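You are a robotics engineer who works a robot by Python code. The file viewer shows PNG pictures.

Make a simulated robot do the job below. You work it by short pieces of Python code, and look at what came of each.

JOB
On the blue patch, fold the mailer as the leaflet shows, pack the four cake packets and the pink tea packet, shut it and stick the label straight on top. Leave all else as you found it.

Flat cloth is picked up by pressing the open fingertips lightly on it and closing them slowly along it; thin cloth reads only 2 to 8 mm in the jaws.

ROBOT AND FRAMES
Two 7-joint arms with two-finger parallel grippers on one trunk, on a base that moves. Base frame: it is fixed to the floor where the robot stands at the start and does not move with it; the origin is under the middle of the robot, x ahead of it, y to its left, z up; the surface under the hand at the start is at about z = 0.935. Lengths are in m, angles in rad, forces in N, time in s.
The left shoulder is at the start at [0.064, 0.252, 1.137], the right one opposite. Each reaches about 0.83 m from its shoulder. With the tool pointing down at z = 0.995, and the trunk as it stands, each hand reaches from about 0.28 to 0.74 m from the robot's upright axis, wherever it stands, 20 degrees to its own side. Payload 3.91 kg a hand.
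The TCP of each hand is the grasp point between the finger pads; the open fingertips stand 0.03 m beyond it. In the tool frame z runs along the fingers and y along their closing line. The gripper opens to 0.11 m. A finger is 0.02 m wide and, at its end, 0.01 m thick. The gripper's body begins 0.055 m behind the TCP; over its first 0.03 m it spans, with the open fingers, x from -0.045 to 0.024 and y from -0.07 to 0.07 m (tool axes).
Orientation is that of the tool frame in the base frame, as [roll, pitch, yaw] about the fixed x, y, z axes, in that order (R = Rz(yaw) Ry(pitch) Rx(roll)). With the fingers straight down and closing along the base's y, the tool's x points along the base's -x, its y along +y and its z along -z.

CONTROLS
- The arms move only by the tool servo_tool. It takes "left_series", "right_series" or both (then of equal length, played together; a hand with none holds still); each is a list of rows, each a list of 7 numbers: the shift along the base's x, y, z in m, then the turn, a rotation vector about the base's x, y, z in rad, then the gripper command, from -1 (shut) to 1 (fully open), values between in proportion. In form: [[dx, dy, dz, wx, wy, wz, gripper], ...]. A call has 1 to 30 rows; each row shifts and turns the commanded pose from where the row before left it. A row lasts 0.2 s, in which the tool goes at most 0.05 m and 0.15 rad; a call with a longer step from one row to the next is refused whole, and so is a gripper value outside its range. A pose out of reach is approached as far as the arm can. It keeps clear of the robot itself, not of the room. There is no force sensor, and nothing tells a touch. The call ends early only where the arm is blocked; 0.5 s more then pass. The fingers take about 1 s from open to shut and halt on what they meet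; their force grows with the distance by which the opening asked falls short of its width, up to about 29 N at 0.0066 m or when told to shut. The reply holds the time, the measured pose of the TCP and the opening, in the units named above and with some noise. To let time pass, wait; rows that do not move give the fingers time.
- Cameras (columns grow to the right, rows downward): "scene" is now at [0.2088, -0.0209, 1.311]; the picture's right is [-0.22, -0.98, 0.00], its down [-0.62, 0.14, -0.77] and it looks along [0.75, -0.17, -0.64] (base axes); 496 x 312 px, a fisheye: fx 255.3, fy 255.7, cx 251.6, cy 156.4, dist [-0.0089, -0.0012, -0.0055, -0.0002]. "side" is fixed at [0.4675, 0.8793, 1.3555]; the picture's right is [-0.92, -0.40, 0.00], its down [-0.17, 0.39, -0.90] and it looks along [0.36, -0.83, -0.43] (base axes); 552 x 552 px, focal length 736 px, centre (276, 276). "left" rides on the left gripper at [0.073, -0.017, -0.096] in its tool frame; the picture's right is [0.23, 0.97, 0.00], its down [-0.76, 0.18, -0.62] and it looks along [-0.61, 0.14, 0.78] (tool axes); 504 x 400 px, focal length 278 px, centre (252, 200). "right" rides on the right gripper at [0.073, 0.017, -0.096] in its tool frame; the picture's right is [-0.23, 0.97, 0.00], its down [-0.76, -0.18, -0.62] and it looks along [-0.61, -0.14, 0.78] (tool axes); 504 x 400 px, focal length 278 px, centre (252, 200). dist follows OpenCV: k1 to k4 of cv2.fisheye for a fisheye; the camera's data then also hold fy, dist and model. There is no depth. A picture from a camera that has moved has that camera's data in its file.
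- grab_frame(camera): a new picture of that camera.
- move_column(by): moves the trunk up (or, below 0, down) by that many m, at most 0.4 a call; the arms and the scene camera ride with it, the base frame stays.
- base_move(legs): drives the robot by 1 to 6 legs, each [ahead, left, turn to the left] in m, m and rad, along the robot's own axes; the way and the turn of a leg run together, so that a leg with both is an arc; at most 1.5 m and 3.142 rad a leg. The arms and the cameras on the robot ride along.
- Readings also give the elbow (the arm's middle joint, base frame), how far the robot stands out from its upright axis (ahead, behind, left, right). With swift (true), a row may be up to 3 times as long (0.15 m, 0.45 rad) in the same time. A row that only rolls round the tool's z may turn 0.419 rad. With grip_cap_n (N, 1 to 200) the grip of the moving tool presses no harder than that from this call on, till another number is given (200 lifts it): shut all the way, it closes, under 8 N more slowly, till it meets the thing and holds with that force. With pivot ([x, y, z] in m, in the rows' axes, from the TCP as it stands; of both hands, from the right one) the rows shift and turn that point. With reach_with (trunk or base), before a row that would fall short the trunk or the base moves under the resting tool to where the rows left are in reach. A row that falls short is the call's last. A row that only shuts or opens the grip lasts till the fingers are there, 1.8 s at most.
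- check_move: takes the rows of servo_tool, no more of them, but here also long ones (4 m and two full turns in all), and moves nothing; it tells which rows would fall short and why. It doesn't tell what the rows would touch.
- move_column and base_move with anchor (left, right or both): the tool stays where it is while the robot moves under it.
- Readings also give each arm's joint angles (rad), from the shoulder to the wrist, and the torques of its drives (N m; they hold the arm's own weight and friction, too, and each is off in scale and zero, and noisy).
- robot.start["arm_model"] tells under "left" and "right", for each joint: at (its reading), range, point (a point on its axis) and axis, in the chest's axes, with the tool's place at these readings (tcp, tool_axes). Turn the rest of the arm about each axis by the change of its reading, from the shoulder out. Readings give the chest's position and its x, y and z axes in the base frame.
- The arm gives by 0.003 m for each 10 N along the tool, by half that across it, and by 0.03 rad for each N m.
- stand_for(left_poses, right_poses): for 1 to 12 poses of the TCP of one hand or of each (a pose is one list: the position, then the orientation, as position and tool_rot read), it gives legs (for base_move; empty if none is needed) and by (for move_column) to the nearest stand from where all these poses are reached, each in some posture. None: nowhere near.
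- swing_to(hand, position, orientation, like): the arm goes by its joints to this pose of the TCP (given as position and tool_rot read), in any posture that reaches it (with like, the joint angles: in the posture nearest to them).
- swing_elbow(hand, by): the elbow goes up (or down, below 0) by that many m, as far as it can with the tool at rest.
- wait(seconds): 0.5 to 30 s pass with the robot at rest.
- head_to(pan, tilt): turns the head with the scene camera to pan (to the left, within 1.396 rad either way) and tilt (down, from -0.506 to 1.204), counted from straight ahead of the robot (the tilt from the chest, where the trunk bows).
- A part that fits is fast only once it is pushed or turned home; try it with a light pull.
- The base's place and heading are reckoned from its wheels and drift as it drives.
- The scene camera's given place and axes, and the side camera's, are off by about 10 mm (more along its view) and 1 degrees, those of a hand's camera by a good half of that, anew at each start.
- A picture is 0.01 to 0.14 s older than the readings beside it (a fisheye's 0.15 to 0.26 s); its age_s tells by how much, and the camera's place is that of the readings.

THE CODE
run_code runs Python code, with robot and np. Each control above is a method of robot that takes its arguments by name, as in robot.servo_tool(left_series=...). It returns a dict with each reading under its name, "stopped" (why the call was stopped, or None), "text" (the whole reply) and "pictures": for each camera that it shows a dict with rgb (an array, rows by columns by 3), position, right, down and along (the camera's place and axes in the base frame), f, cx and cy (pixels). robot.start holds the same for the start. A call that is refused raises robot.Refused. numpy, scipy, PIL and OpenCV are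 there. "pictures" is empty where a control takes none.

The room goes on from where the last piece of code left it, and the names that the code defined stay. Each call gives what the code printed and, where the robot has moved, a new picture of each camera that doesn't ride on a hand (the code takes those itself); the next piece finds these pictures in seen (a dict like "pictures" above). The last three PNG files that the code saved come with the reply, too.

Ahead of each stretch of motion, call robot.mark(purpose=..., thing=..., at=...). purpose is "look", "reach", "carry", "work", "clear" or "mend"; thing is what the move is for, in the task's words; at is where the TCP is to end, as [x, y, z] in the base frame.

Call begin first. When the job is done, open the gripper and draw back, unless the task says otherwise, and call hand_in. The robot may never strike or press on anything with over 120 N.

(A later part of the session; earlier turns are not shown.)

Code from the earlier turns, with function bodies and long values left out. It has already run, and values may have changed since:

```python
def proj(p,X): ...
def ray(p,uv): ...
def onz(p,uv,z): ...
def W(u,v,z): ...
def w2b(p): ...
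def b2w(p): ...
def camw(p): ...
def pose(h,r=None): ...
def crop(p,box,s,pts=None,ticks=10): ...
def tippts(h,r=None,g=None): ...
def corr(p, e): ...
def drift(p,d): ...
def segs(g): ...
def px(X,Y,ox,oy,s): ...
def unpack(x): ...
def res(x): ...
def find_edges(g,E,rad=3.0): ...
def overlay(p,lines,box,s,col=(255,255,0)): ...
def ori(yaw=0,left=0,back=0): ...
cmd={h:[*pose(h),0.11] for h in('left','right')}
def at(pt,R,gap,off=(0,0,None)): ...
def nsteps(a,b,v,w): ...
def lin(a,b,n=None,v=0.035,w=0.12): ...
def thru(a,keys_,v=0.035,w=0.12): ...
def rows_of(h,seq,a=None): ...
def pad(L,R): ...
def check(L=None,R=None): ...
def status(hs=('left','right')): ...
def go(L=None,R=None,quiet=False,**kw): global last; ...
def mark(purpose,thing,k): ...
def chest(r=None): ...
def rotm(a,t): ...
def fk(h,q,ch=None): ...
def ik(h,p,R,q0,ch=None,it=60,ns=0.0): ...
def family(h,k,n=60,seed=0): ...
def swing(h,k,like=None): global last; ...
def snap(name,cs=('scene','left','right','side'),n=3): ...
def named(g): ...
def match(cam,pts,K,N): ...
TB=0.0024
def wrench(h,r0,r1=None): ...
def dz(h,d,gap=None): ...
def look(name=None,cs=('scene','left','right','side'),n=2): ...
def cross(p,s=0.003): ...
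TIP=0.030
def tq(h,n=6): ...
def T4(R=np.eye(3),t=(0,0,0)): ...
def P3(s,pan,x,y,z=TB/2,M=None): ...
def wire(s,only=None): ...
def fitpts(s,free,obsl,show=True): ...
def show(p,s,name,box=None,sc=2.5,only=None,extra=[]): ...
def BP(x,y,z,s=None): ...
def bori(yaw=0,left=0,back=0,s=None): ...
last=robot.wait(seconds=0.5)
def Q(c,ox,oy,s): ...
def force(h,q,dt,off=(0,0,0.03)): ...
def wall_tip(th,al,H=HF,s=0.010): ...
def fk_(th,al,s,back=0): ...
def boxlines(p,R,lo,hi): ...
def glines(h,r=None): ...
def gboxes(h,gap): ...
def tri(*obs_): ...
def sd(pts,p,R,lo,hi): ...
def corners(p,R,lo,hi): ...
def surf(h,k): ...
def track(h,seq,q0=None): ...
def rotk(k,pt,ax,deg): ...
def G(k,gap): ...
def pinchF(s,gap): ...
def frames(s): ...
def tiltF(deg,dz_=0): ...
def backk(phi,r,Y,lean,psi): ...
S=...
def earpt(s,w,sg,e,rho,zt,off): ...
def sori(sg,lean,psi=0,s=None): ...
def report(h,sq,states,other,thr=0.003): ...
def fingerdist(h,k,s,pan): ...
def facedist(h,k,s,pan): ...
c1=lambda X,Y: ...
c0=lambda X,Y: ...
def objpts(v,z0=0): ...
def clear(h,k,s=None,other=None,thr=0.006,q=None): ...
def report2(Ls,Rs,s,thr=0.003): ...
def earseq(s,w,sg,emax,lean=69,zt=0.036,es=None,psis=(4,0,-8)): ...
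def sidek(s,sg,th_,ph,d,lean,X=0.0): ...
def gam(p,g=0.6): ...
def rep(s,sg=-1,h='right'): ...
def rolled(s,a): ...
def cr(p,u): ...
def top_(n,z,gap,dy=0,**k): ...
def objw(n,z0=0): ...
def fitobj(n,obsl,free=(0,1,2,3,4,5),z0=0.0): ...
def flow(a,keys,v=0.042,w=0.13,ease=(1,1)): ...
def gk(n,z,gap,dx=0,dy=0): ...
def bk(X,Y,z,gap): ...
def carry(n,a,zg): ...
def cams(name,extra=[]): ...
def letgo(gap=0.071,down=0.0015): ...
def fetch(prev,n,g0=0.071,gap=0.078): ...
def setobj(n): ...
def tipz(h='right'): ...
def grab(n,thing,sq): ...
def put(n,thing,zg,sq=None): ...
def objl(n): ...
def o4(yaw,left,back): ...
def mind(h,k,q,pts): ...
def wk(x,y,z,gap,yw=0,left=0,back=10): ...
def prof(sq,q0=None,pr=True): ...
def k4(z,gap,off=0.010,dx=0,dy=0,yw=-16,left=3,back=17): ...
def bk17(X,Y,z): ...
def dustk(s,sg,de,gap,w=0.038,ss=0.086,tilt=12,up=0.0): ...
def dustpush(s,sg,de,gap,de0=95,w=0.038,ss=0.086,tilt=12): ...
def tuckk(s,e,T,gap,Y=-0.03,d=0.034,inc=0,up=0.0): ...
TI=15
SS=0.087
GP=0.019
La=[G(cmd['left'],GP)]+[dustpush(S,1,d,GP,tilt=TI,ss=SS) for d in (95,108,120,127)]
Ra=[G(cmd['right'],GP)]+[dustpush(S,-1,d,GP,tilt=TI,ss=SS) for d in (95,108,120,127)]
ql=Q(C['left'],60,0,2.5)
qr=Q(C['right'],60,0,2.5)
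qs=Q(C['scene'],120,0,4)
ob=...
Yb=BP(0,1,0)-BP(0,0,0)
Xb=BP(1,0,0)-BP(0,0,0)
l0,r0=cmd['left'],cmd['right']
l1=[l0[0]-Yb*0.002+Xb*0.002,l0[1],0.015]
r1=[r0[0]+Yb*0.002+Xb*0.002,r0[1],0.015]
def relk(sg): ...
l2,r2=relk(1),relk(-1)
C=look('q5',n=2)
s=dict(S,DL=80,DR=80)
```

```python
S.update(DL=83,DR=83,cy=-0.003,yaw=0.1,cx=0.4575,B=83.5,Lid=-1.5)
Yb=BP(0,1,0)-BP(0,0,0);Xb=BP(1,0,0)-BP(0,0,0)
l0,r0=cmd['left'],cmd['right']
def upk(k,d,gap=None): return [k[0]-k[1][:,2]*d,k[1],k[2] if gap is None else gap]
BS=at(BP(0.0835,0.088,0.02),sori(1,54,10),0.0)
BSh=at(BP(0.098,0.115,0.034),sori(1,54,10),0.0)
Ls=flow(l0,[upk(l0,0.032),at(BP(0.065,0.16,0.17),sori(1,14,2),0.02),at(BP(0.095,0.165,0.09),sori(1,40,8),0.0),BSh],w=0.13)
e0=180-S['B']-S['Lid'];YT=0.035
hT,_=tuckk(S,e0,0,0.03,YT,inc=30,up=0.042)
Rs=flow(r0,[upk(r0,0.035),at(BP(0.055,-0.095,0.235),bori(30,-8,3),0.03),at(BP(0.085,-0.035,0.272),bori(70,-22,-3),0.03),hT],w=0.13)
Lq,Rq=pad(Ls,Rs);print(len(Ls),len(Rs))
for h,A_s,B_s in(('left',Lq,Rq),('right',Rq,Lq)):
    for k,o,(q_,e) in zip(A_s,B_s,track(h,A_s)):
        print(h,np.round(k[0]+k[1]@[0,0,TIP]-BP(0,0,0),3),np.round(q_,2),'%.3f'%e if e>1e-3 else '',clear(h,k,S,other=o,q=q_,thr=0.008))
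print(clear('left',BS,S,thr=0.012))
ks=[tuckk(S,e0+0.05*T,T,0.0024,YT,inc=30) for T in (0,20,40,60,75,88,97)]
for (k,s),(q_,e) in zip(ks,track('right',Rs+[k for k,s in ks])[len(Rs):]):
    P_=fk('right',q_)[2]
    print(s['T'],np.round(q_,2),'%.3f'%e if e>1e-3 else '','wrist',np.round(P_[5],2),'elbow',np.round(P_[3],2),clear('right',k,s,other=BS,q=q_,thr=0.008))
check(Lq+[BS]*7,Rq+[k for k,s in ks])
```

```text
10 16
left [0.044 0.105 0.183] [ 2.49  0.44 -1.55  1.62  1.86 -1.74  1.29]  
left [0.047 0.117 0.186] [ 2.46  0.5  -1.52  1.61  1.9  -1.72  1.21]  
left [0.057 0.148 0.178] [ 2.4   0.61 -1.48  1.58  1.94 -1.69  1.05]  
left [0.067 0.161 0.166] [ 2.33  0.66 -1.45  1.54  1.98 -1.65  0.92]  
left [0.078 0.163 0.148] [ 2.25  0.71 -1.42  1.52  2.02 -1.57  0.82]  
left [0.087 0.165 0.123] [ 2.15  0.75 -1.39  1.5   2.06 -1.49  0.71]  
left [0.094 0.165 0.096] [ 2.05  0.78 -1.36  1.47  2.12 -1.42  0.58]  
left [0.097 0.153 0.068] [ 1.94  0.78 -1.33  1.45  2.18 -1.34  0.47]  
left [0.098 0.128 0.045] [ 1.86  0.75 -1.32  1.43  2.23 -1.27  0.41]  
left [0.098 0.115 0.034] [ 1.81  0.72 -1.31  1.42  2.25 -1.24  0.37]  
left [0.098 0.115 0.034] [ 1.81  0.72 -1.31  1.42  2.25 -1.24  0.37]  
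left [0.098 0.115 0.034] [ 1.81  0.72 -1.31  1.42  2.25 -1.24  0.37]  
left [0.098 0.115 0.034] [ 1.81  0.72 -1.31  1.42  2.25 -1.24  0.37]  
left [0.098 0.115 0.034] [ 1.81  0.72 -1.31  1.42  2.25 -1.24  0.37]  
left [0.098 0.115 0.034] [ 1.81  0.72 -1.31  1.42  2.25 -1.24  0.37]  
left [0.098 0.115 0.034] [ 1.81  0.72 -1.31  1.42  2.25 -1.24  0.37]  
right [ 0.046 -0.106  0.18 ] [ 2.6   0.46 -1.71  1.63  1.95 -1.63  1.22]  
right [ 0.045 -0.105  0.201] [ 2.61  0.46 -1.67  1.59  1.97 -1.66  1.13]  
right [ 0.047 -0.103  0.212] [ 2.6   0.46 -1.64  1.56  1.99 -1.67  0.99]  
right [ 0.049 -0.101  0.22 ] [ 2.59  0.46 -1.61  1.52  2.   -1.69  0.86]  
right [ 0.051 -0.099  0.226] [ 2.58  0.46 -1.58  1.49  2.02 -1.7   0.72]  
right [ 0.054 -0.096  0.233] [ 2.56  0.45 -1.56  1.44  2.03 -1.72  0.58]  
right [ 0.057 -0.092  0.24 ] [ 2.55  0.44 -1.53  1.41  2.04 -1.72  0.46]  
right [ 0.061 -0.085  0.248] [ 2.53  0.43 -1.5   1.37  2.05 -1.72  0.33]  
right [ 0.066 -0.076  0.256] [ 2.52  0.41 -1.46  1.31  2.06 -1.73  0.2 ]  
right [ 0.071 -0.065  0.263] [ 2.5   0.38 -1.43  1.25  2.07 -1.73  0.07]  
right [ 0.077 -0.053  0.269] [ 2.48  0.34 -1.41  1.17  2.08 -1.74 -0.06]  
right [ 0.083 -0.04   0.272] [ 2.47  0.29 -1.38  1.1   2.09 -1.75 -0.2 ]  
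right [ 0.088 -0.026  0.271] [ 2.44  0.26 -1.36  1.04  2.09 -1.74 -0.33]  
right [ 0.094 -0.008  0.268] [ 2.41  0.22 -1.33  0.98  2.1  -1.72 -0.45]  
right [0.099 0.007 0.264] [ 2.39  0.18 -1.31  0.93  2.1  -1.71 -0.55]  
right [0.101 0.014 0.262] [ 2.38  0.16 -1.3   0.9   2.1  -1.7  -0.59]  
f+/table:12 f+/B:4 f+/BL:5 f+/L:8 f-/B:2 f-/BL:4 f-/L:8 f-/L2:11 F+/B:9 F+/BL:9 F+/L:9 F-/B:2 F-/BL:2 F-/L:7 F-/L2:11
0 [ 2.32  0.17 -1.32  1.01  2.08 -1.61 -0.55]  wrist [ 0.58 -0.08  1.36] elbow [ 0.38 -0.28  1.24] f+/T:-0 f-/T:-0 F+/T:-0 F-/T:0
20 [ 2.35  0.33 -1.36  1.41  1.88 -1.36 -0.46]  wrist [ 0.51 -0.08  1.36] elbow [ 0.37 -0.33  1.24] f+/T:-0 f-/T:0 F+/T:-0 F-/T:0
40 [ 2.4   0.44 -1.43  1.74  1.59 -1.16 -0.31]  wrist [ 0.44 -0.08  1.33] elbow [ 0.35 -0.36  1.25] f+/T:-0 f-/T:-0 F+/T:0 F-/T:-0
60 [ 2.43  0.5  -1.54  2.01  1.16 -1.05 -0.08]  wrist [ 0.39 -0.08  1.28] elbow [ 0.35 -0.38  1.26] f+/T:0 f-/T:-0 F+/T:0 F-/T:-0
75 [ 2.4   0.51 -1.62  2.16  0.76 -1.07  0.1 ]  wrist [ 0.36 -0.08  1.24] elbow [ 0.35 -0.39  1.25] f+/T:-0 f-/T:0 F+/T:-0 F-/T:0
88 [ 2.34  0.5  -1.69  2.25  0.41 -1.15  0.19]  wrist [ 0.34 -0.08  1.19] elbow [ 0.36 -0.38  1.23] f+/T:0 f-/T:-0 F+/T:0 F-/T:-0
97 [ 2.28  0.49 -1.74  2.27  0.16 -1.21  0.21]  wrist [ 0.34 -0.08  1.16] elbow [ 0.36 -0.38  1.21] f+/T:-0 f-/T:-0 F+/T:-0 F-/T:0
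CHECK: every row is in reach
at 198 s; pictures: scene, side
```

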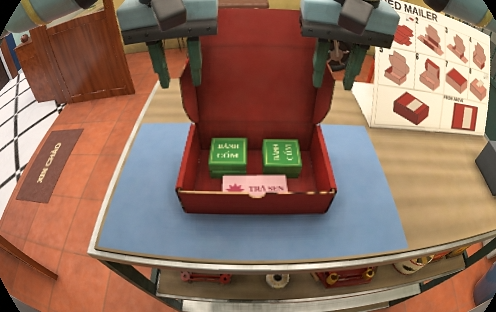

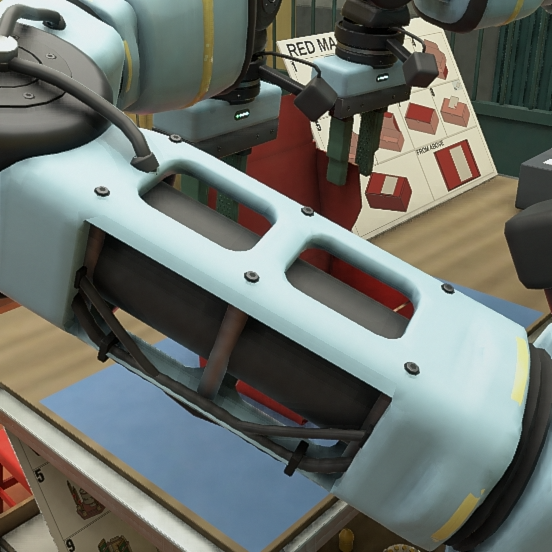

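```python
mark('reach','tuck flap of the lid',ks[0][0])
go(Ls,Rs)
C=look('q6',n=3)
show(gam(C['left'],0.8),S,'a.png',box=(0,0,504,300),sc=2.5,only=['DL','Lid','L','B','base'])
show(gam(C['right'],0.8),S,'b.png',box=(0,0,504,300),sc=2.5,only=['DR','DL','Lid','T','R','B','F'])
show(gam(C['side'],0.8),S,'c.png',box=(100,30,460,440),sc=2.8,only=['DR','DL','Lid','T','L','B','F'])
```

```text
t 201.4
left p [0.5611 0.1373 0.9968] err mm [1.7 1.2 1.7] rot [ 0.003 -0.    -0.   ] gap 0.0 q [1.827, 0.728, -1.311, 1.415, 2.248, -1.241, 0.377] tq [19.54, 2.28, 8.66, 2.56, 0.53, 0.32, 0.16]
right p [ 0.5612 -0.0026  1.2308] err mm [-1.3  1.2 -0.2] rot [ 0.002  0.001 -0.004] gap 0.0305 q [2.375, 0.159, -1.276, 0.909, 2.084, -1.71, -0.576] tq [19.07, 0.21, 6.18, -0.99, 0.35, 0.38, -0.01]
at 201 s; pictures: scene, side, a.png, b.png, c.png
```

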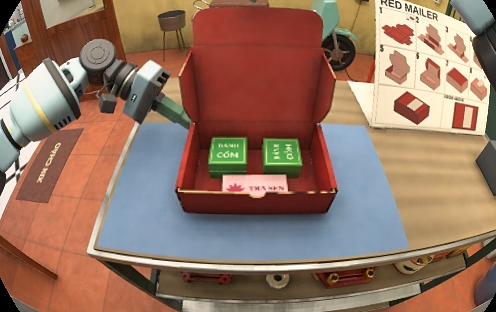

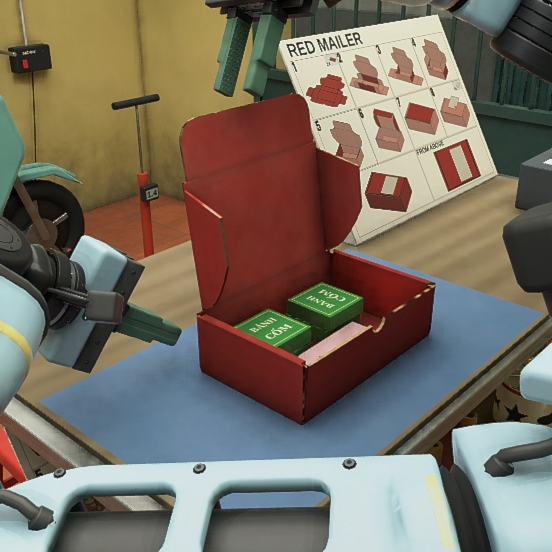

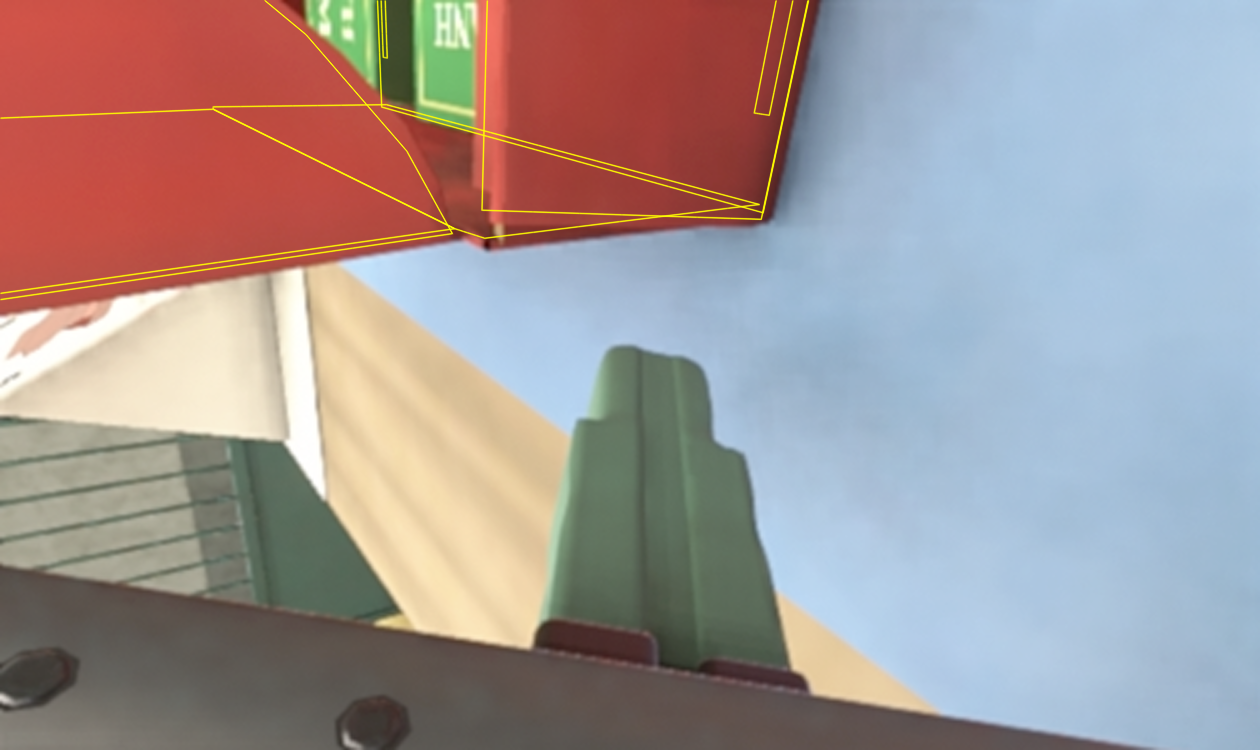

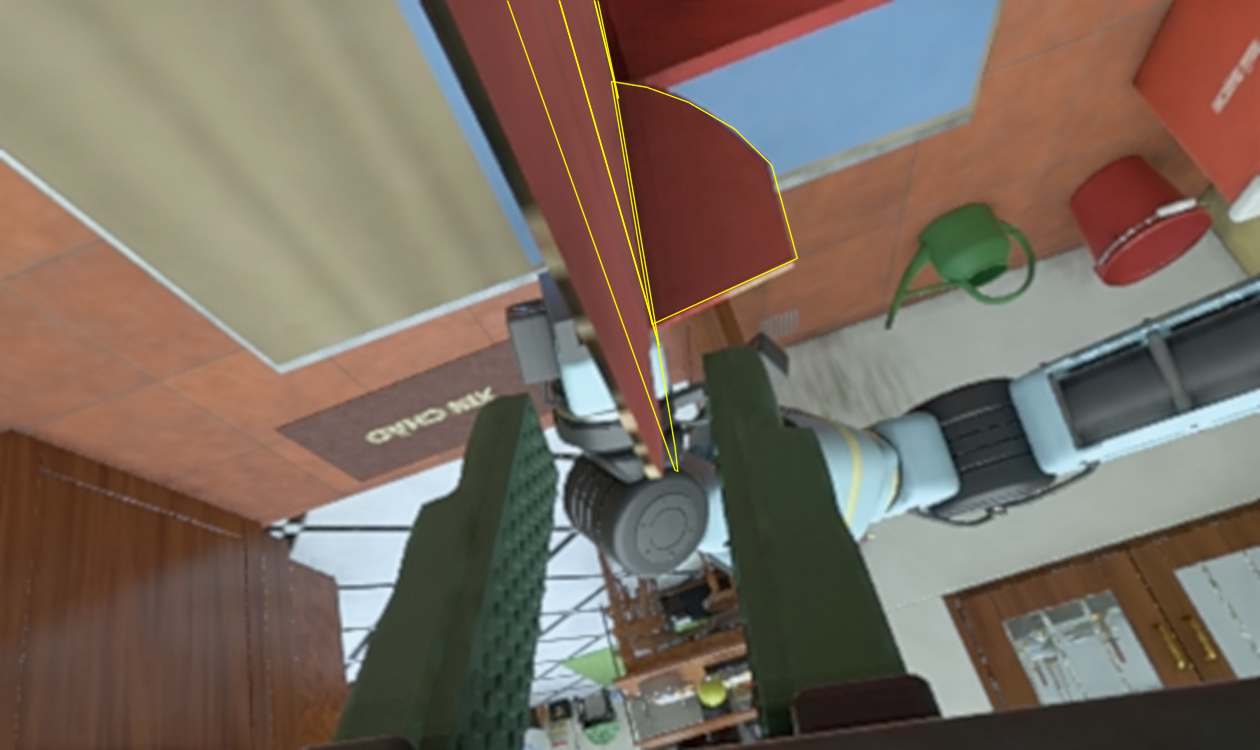

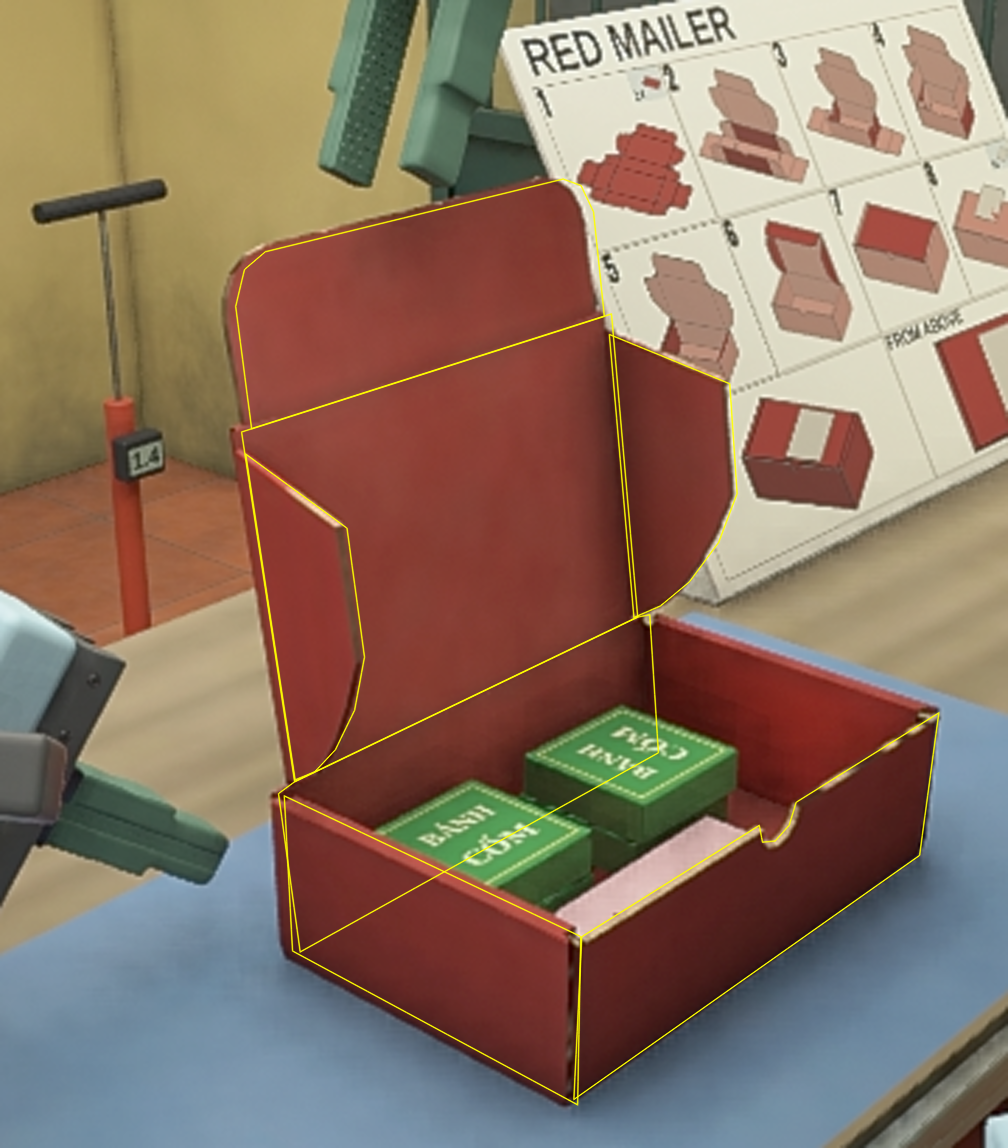

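```python
ql=Q(C['left'],0,0,2.5);qr=Q(C['right'],0,0,2.5);qd=Q(C['side'],100,30,2.8)
ob=[ql('L',(0.068,0.108,-TB/2),771,220),ql('B',(0.13,0.1055,0),487,243),ql('L',(0.068,0.1735,-TB/2),506,224),
 qr('DL',(0.233,0.151,0),793,264),qr('T',(0.313,0.082,0),652,472),qr('Lid',(0.259,0.0975,0),650,345),
 qd('Lid',(0.259,0.0975,0),233,430),qd('DL',(0.233,0.151,0),342,526),qd('DR',(0.233,-0.151,0),729,385),qd('F',(-0.13,0.1055,0),582,938),qd('F',(-0.13,-0.1055,0),936,712),qd('L',(-0.068,0.108,-TB/2),570,1106),qd('F',(-0.0665,-0.1055,-TB/2),921,857),qd('L',(0.068,0.108,-TB/2),282,955)]
s2=fitpts(S,['cx','cy','yaw','B','Lid','T','DL','DR','F'],ob)
show(gam(C['right'],0.8),s2,'b.png',box=(100,0,400,300),sc=3,only=['DL','Lid','T'])
```

```text
{'cx': 0.4586, 'cy': -0.0022, 'yaw': 0.2229, 'B': 84.8332, 'Lid': -3.7577, 'T': -3.9136, 'DL': 83.8284, 'DR': 81.7267, 'F': 88.0909} [0.1, 2.7, -0.1, 0.1, -8.3, -1.6, 0.5, -0.3, 0.1, 2.2, 0.5, 1.3, 0.2, 0.5, -0.4, -0.1, -0.5, -1.9, -0.4, -0.2, 0.4, 0.3, -0.4, 0.5, -0.2, -0.2, 0.6, -0.6]
at 201 s; pictures: b.png
```

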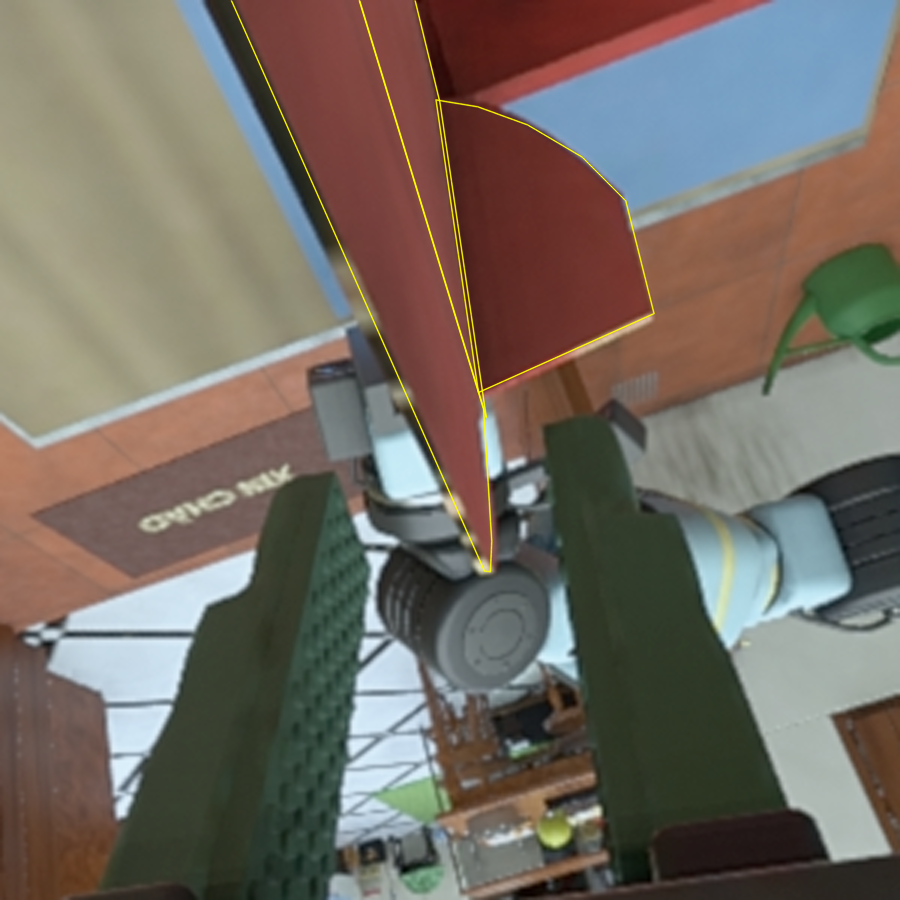

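```python
S.update({k:s2[k] for k in ['cx','cy','yaw','B','Lid','T','DL','DR','F']});S['B']=84.3;S['Lid']=-3.3
Yb=BP(0,1,0)-BP(0,0,0);Xb=BP(1,0,0)-BP(0,0,0)
e0=180-S['B']-S['Lid']
BS=at(BP(0.0815,0.088,0.02),sori(1,54,10),0.0);BS1=at(BP(0.090,0.094,0.023),sori(1,54,10),0.0)
print(clear('left',BS,S,thr=0.004))
kT,_=tuckk(S,e0,-4,0.026,YT,inc=30)
mark('reach','tuck flap of the lid',kT)
go([BS1,BS,BS],lin(cmd['right'],kT,2)+[G(kT,0.0)])
if last['right_finger_gap']>0.0012:
    u=np.r_[0.035,np.linspace(0.11,0.965,12),1.0]
    ks=[tuckk(S,e0+2*t,-4+101*t,0.0,YT,inc=30) for t in u]
    mark('work','tuck flap of the lid',ks[-1][0])
    go(R=[k for k,s in ks]);status(['left'])
    C=look('q7',n=2);s=ks[-1][1]
    show(gam(C['side'],0.8),s,'c.png',box=(100,30,460,440),sc=2.8,only=['DR','DL','Lid','T','L','B','F'])
    show(gam(C['left'],0.8),s,'a.png',box=(0,0,504,300),sc=2,only=['DL','Lid','L','B','base'])
    show(gam(C['right'],0.8),s,'b.png',box=(0,0,504,300),sc=2,only=['DR','DL','Lid','T','R','B','F'])
```

```text
f+/B:2 f+/BL:4 f-/B:1 f-/BL:3 F-/B:1 F-/BL:1
t 202.7
left p [0.5447 0.1114 0.9814] err mm [0.7 1.4 0.3] rot [ 0.003 -0.    -0.002] gap 0.0 q [1.798, 0.719, -1.325, 1.499, 2.21, -1.161, 0.428] tq [19.16, 1.92, 8.87, 2.56, 0.5, 0.36, 0.16]
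right p [0.5649 0.0188 1.1945] err mm [-0.1  0.6  0.7] rot [-0.002 -0.001 -0.003] gap 0.0025 q [2.318, 0.105, -1.309, 0.859, 2.114, -1.695, -0.578] tq [20.13, 1.2, 6.14, -0.3, 0.48, 0.43, 0.08]
t 206.0
right p [0.4949 0.0196 1.14  ] err mm [-1.1  1.7  1.3] rot [ 0.002 -0.001  0.009] gap 0.0022 q [2.239, 0.492, -1.707, 2.292, 0.119, -1.237, 0.171] tq [12.94, 1.59, 6.58, -1.7, -0.51, -0.59, 0.05]
left p [0.5463 0.1125 0.9828] err mm [2.4 2.5 1.7] rot [ 0.002 -0.003  0.002] gap 0.0 q [1.801, 0.719, -1.33, 1.499, 2.213, -1.155, 0.426] tq [18.18, 1.73, 7.92, 3.15, 0.55, -0.36, 0.15]
at 206 s; pictures: scene, side, c.png, a.png, b.png
```

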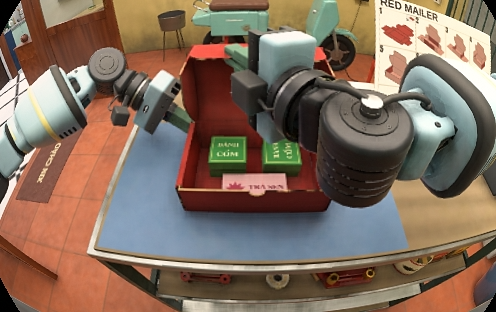

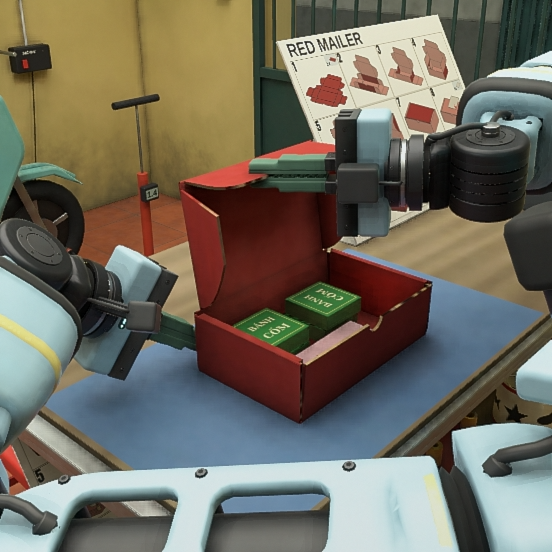

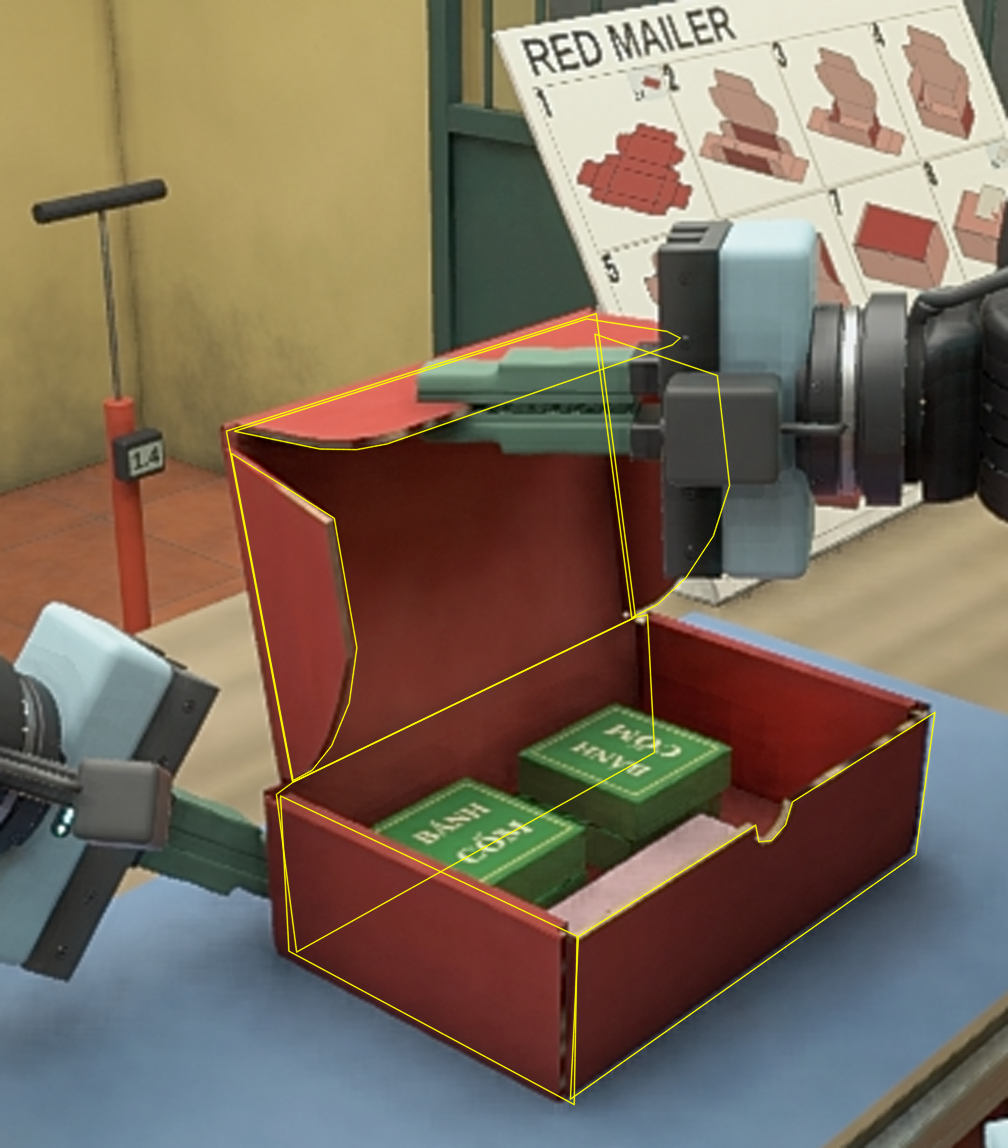

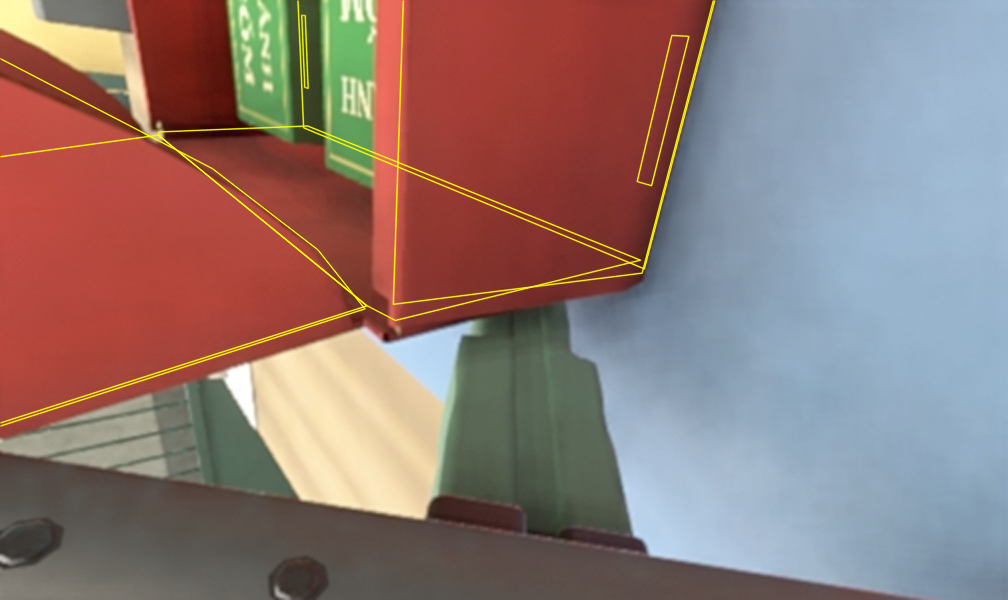

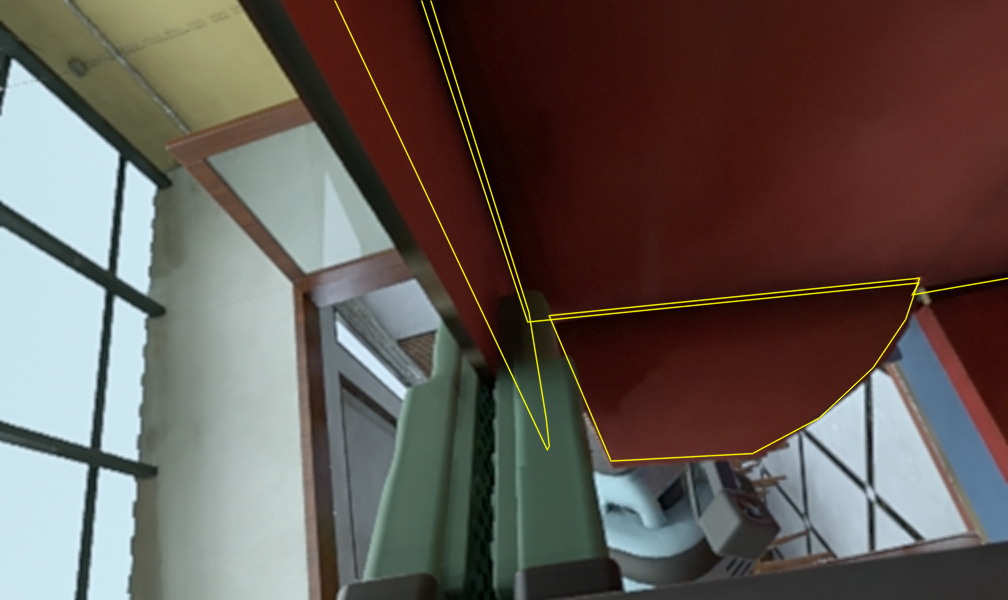

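```python
S['cx']=0.4608;S['B']=84;e1=98.0
def pushk(s,e,T,Y=0.055,dc=0.044,lr=10,back=0,off=0.0):
    s2=dict(s,Lid=180-s['B']-e,T=T);M=frames(s2)['T'];g=np.radians(T-e);r=0.004;sg=np.sign(g)
    d=dc-sg*0.006-r*g;c=(M@[0.259+d,Y,-TB/2-r-off,1])[:3];R=bori(90,-lr,back,s)
    # c is the centre of the rounded corner that touches
    lowx=0.008*np.sin(np.radians(lr))
    tip=c-R@np.array([0,0,-r])-(R[:,1]*np.sign(R[0,1]))*sg*0.006+np.array([0,0,lowx*max(0,np.cos(g))])
    return at(tip,R,0.0),s2
PATH=[(98,57),(90,61),(83,65),(72,72),(62,80),(50,88),(38,95),(31,98)]
PATH=[(e,T+1e-3) for e,T in PATH]
r0=cmd['right']
bk_=[tuckk(S,101-3*t,97-39*t,g_,YT,inc=30)[0] for t,g_ in((0.12,0),(0.33,0),(0.55,0),(0.77,0.008),(1,0.02))]
w1=upk(bk_[-1],0.032)
hP,sP=pushk(S,98,57,off=0.014)
Rs=bk_+flow(bk_[-1],[w1,at(BP(0.035,0.03,0.258),bori(90,-18,22),0.004),hP],w=0.13,ease=(0,1))
sts=[dict(S,Lid=-5,T=97-39*t) for t in(0.12,0.33,0.55,0.77,1)]+[sP]*(len(Rs)-5)
pk=[pushk(S,*a) for a in PATH+[(25,98),(20,98),(17,98)]]
sq=Rs+[k for k,s in pk];sts+=[s for k,s in pk]
for k,s,(q_,e) in zip(sq,sts,track('right',sq)):
    print(round(180-s['B']-s['Lid']),round(s['T']),np.round(k[0]+k[1]@[0,0,TIP]-BP(0,0,0),3),np.round(q_,2),'%.3f'%e if e>1e-3 else '',clear('right',k,s,other=cmd['left'],q=q_,thr=0.005),'|',clear('left',cmd['left'],s,thr=0.006) if s['T']==98 else '')
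check(R=sq)
```

```text
101 92 [0.063 0.035 0.196] [ 2.26  0.5  -1.68  2.27  0.24 -1.21  0.16]  f+/T:-1 f-/T:-2 F+/T:-1 F-/T:-2 | 
101 84 [0.063 0.035 0.201] [ 2.32  0.5  -1.63  2.25  0.45 -1.17  0.14]  f+/T:-0 f-/T:-2 F+/T:0 F-/T:-1 | 
101 76 [0.063 0.035 0.205] [ 2.37  0.51 -1.6   2.19  0.68 -1.12  0.1 ]  f+/T:1 f-/T:-4 F+/T:2 F-/T:1 | 
101 67 [0.064 0.035 0.21 ] [ 2.41  0.51 -1.57  2.12  0.91 -1.07  0.04]  f-/T:-1 F-/T:2 | 
101 58 [0.065 0.035 0.214] [ 2.44  0.5  -1.55  2.03  1.14 -1.05 -0.05]  f-/T:2 F-/T:4 | 
98 57 [0.043 0.019 0.233] [ 2.49  0.54 -1.51  2.09  1.23 -1.09 -0.05]   | 
98 57 [0.04  0.02  0.242] [ 2.53  0.5  -1.49  2.    1.39 -1.16 -0.08]   | 
98 57 [0.037 0.022 0.249] [ 2.56  0.45 -1.48  1.91  1.52 -1.23 -0.1 ]   | 
98 57 [0.036 0.025 0.255] [ 2.58  0.4  -1.47  1.8   1.64 -1.31 -0.11]   | 
98 57 [0.035 0.028 0.257] [ 2.59  0.34 -1.46  1.69  1.74 -1.38 -0.12]   | 
98 57 [0.035 0.031 0.258] [ 2.59  0.29 -1.46  1.57  1.83 -1.46 -0.15]   | 
98 57 [0.042 0.037 0.255] [ 2.57  0.22 -1.46  1.42  1.91 -1.54 -0.26]   | 
98 57 [0.053 0.046 0.248] [ 2.54  0.12 -1.47  1.22  1.97 -1.63 -0.37]   | 
98 57 [0.064 0.053 0.242] [ 2.52  0.04 -1.48  1.04  2.   -1.71 -0.47]   | 
98 57 [0.07  0.056 0.238] [ 2.51 -0.01 -1.49  0.94  2.02 -1.75 -0.52]   | 
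98 57 [0.06  0.056 0.228] [ 2.5   0.02 -1.49  1.03  2.02 -1.72 -0.47]  f+/T:-0 f-/T:5 | 
90 61 [0.036 0.056 0.22 ] [ 2.5   0.07 -1.48  1.19  2.03 -1.68 -0.37]  f+/T:-0 f-/T:3 | 
83 65 [0.016 0.056 0.211] [ 2.49  0.11 -1.48  1.31  2.03 -1.65 -0.3 ]  f+/T:-0 f-/T:2 | 
72 72 [-0.01   0.056  0.19 ] [ 2.48  0.16 -1.49  1.47  2.03 -1.59 -0.2 ]  f+/T:-0 f-/T:-0 | 
62 80 [-0.029  0.056  0.169] [ 2.46  0.18 -1.5   1.58  2.01 -1.54 -0.13]  f+/T:2 f-/T:-1 | 
50 88 [-0.046  0.056  0.143] [ 2.44  0.2  -1.52  1.68  1.98 -1.48 -0.06]  f+/T:5 f-/T:-2 | 
38 95 [-0.056  0.055  0.115] [ 2.41  0.21 -1.55  1.76  1.94 -1.42 -0.02]  f-/T:-1 | 
31 98 [-0.06   0.055  0.099] [ 2.39  0.21 -1.57  1.79  1.92 -1.4   0.  ]  f-/T:-1 F-/T:5 | 
25 98 [-0.063  0.055  0.086] [ 2.37  0.22 -1.59  1.82  1.9  -1.37  0.02]  f-/T:-1 F-/Lid:3 F-/T:2 | f+/B:0 f+/BL:1 f+/L:3 f-/B:-1 f-/BL:0 f-/L:3 F-/B:-2 F-/BL:-2 F-/L:2
20 98 [-0.065  0.055  0.075] [ 2.36  0.22 -1.6   1.83  1.87 -1.35  0.03]  f-/T:-1 F-/Lid:1 F-/T:-0 | f+/B:0 f+/BL:1 f+/L:3 f-/B:-1 f-/BL:0 f-/L:3 F-/B:-2 F-/BL:-2 F-/L:2
17 98 [-0.065  0.055  0.068] [ 2.35  0.22 -1.61  1.84  1.86 -1.34  0.04]  f+/F:1 f-/F:3 f-/T:-0 F-/Lid:-1 F-/T:-2 | f+/B:0 f+/BL:1 f+/L:3 f-/B:-1 f-/BL:0 f-/L:3 F-/B:-2 F-/BL:-2 F-/L:2
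CHECK: every row is in reach
at 206 s; pictures: scene, side
```

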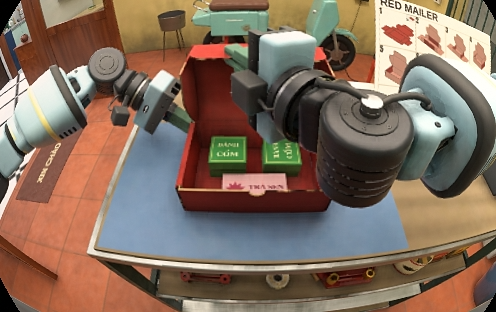

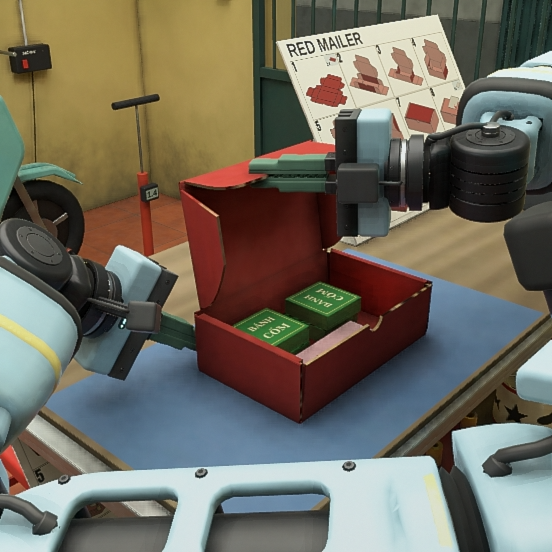

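```python
mark('clear','tuck flap of the lid',w1)
go(R=Rs[:6],quiet=True)
mark('reach','tuck flap of the lid',hP)
go(R=Rs[6:]);status(['left'])
C=look('q8',n=3);s=sP
show(gam(C['side'],0.8),s,'c.png',box=(100,30,460,440),sc=2.8,only=['DR','DL','Lid','T','L','B','F'])
show(gam(C['left'],0.8),s,'a.png',box=(0,0,504,300),sc=2,only=['DL','Lid','L','B','base'])
show(gam(C['right'],0.8),s,'b.png',box=(0,0,504,300),sc=2.5,only=['DR','DL','Lid','T','R','L','B','F'])
```

```text
t 210.2
right p [0.5298 0.0485 1.2126] err mm [-0.5 -0.1  1.2] rot [ 0.002  0.001 -0.001] gap 0.0 q [2.494, -0.019, -1.447, 0.934, 1.977, -1.77, -0.511] tq [17.78, 2.9, 5.95, -2.65, 0.12, 0.12, 0.02]
left p [0.5457 0.1111 0.9818] err mm [1.8 1.1 0.7] rot [ 0.005 -0.002 -0.002] gap 0.0 q [1.803, 0.719, -1.33, 1.499, 2.213, -1.159, 0.428] tq [18.86, 2.25, 8.79, 2.72, 0.44, 0.36, 0.17]
at 210 s; pictures: scene, side, c.png, a.png, b.png
```

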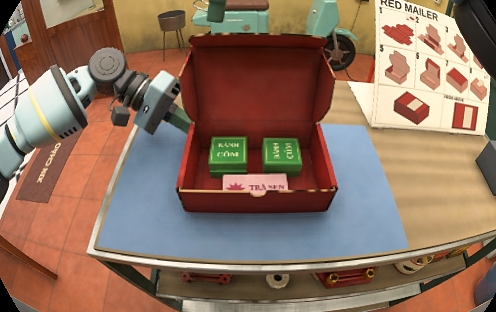

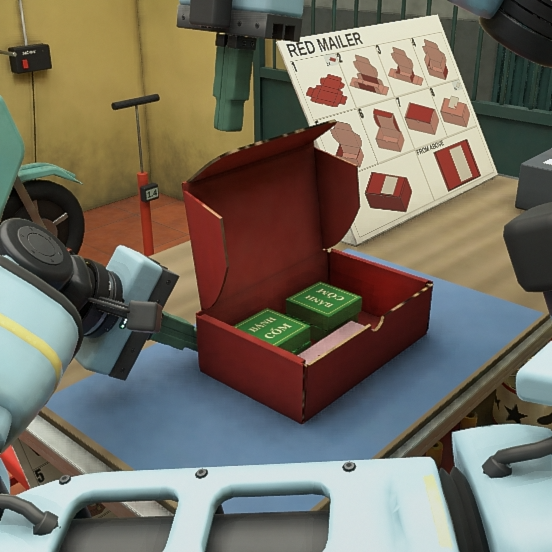

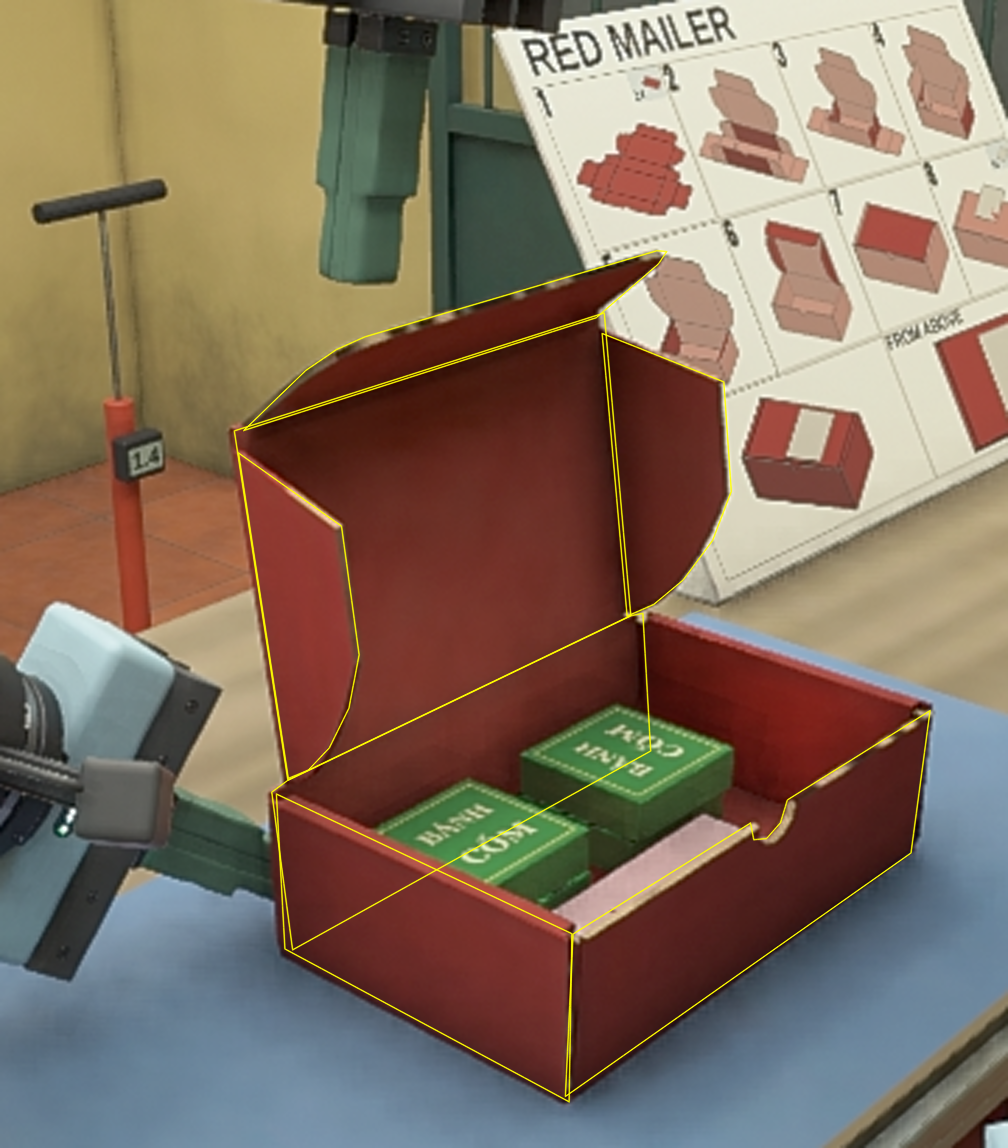

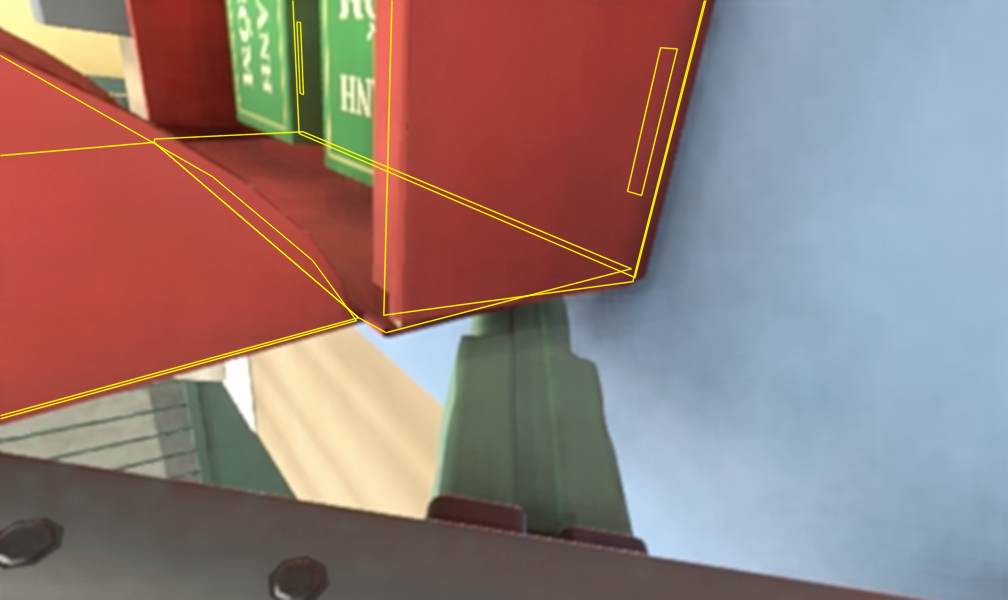

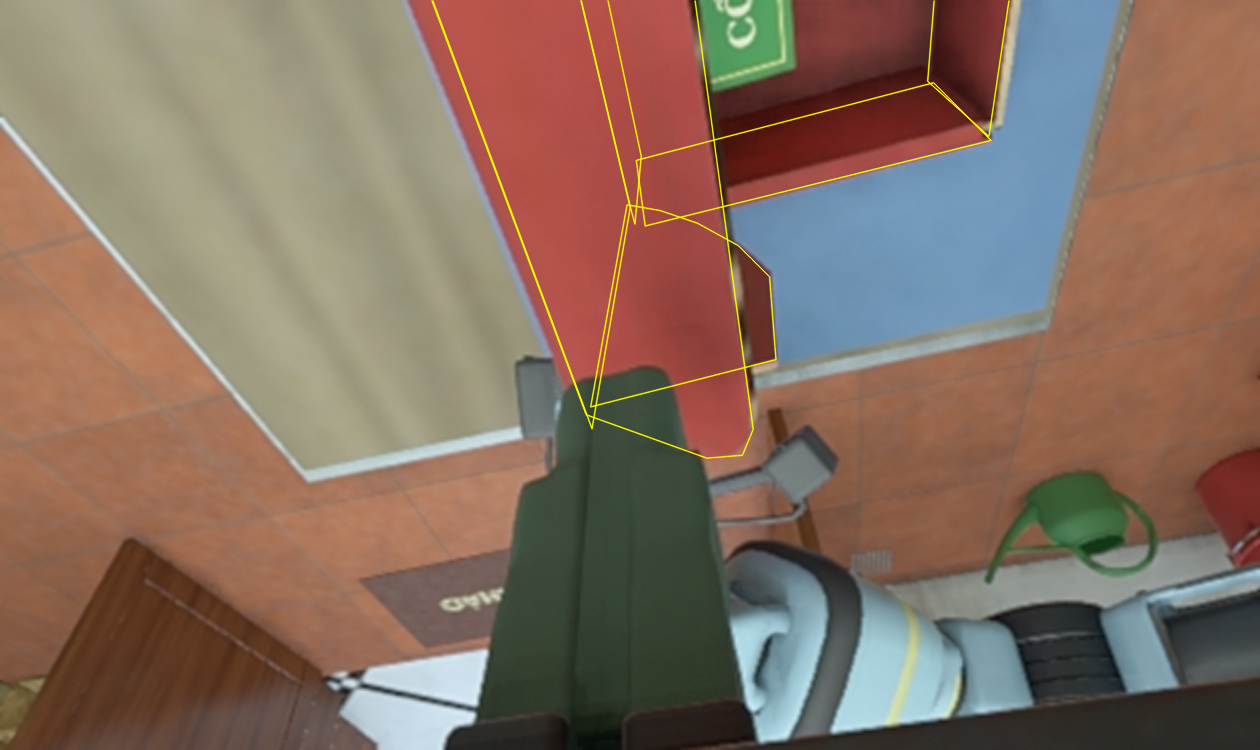

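```python
def pk_(e,T,**k): 
    g=T-e;return pushk(S,e,T+1e-3,back=float(np.clip((g-35)/35*9,0,9)),**k)
pk=[pk_(*a) for a in [(98,58),(95,59.5),(90,61.5),(83,65),(77,69),(72,72),(67,76),(62,80),(56,84),(50,88)]]
mark('work','lid of the mailer',pk[-1][0])
go(R=[k for k,s in pk]);status(['left'])
C=look('q9',n=3);s=pk[-1][1]
show(gam(C['side'],0.8),s,'c.png',box=(100,130,460,440),sc=3,only=['DR','DL','Lid','T','L','B','F'])
show(gam(C['left'],0.8),s,'a.png',box=(0,0,504,300),sc=2,only=['DL','Lid','L','B','base'])
show(gam(C['right'],0.8),s,'b.png',box=(0,0,504,300),sc=2.5,only=['DR','DL','Lid','T','R','L','B','F'])
```

```text
t 212.5
right p [0.4113 0.05   1.1176] err mm [-3.3  1.9  1.6] rot [ 0.005 -0.    -0.005] gap 0.0 q [2.403, 0.201, -1.48, 1.703, 1.944, -1.501, -0.031] tq [13.67, 1.93, 6.3, -3.27, -0.32, 0.2, 0.0]
left p [0.5452 0.1111 0.9818] err mm [1.3 1.1 0.7] rot [ 0.005 -0.002 -0.002] gap 0.0 q [1.796, 0.717, -1.332, 1.497, 2.213, -1.157, 0.422] tq [19.68, 2.71, 8.84, 2.88, 0.48, 0.35, 0.18]
at 213 s; pictures: scene, side, c.png, a.png, b.png
```

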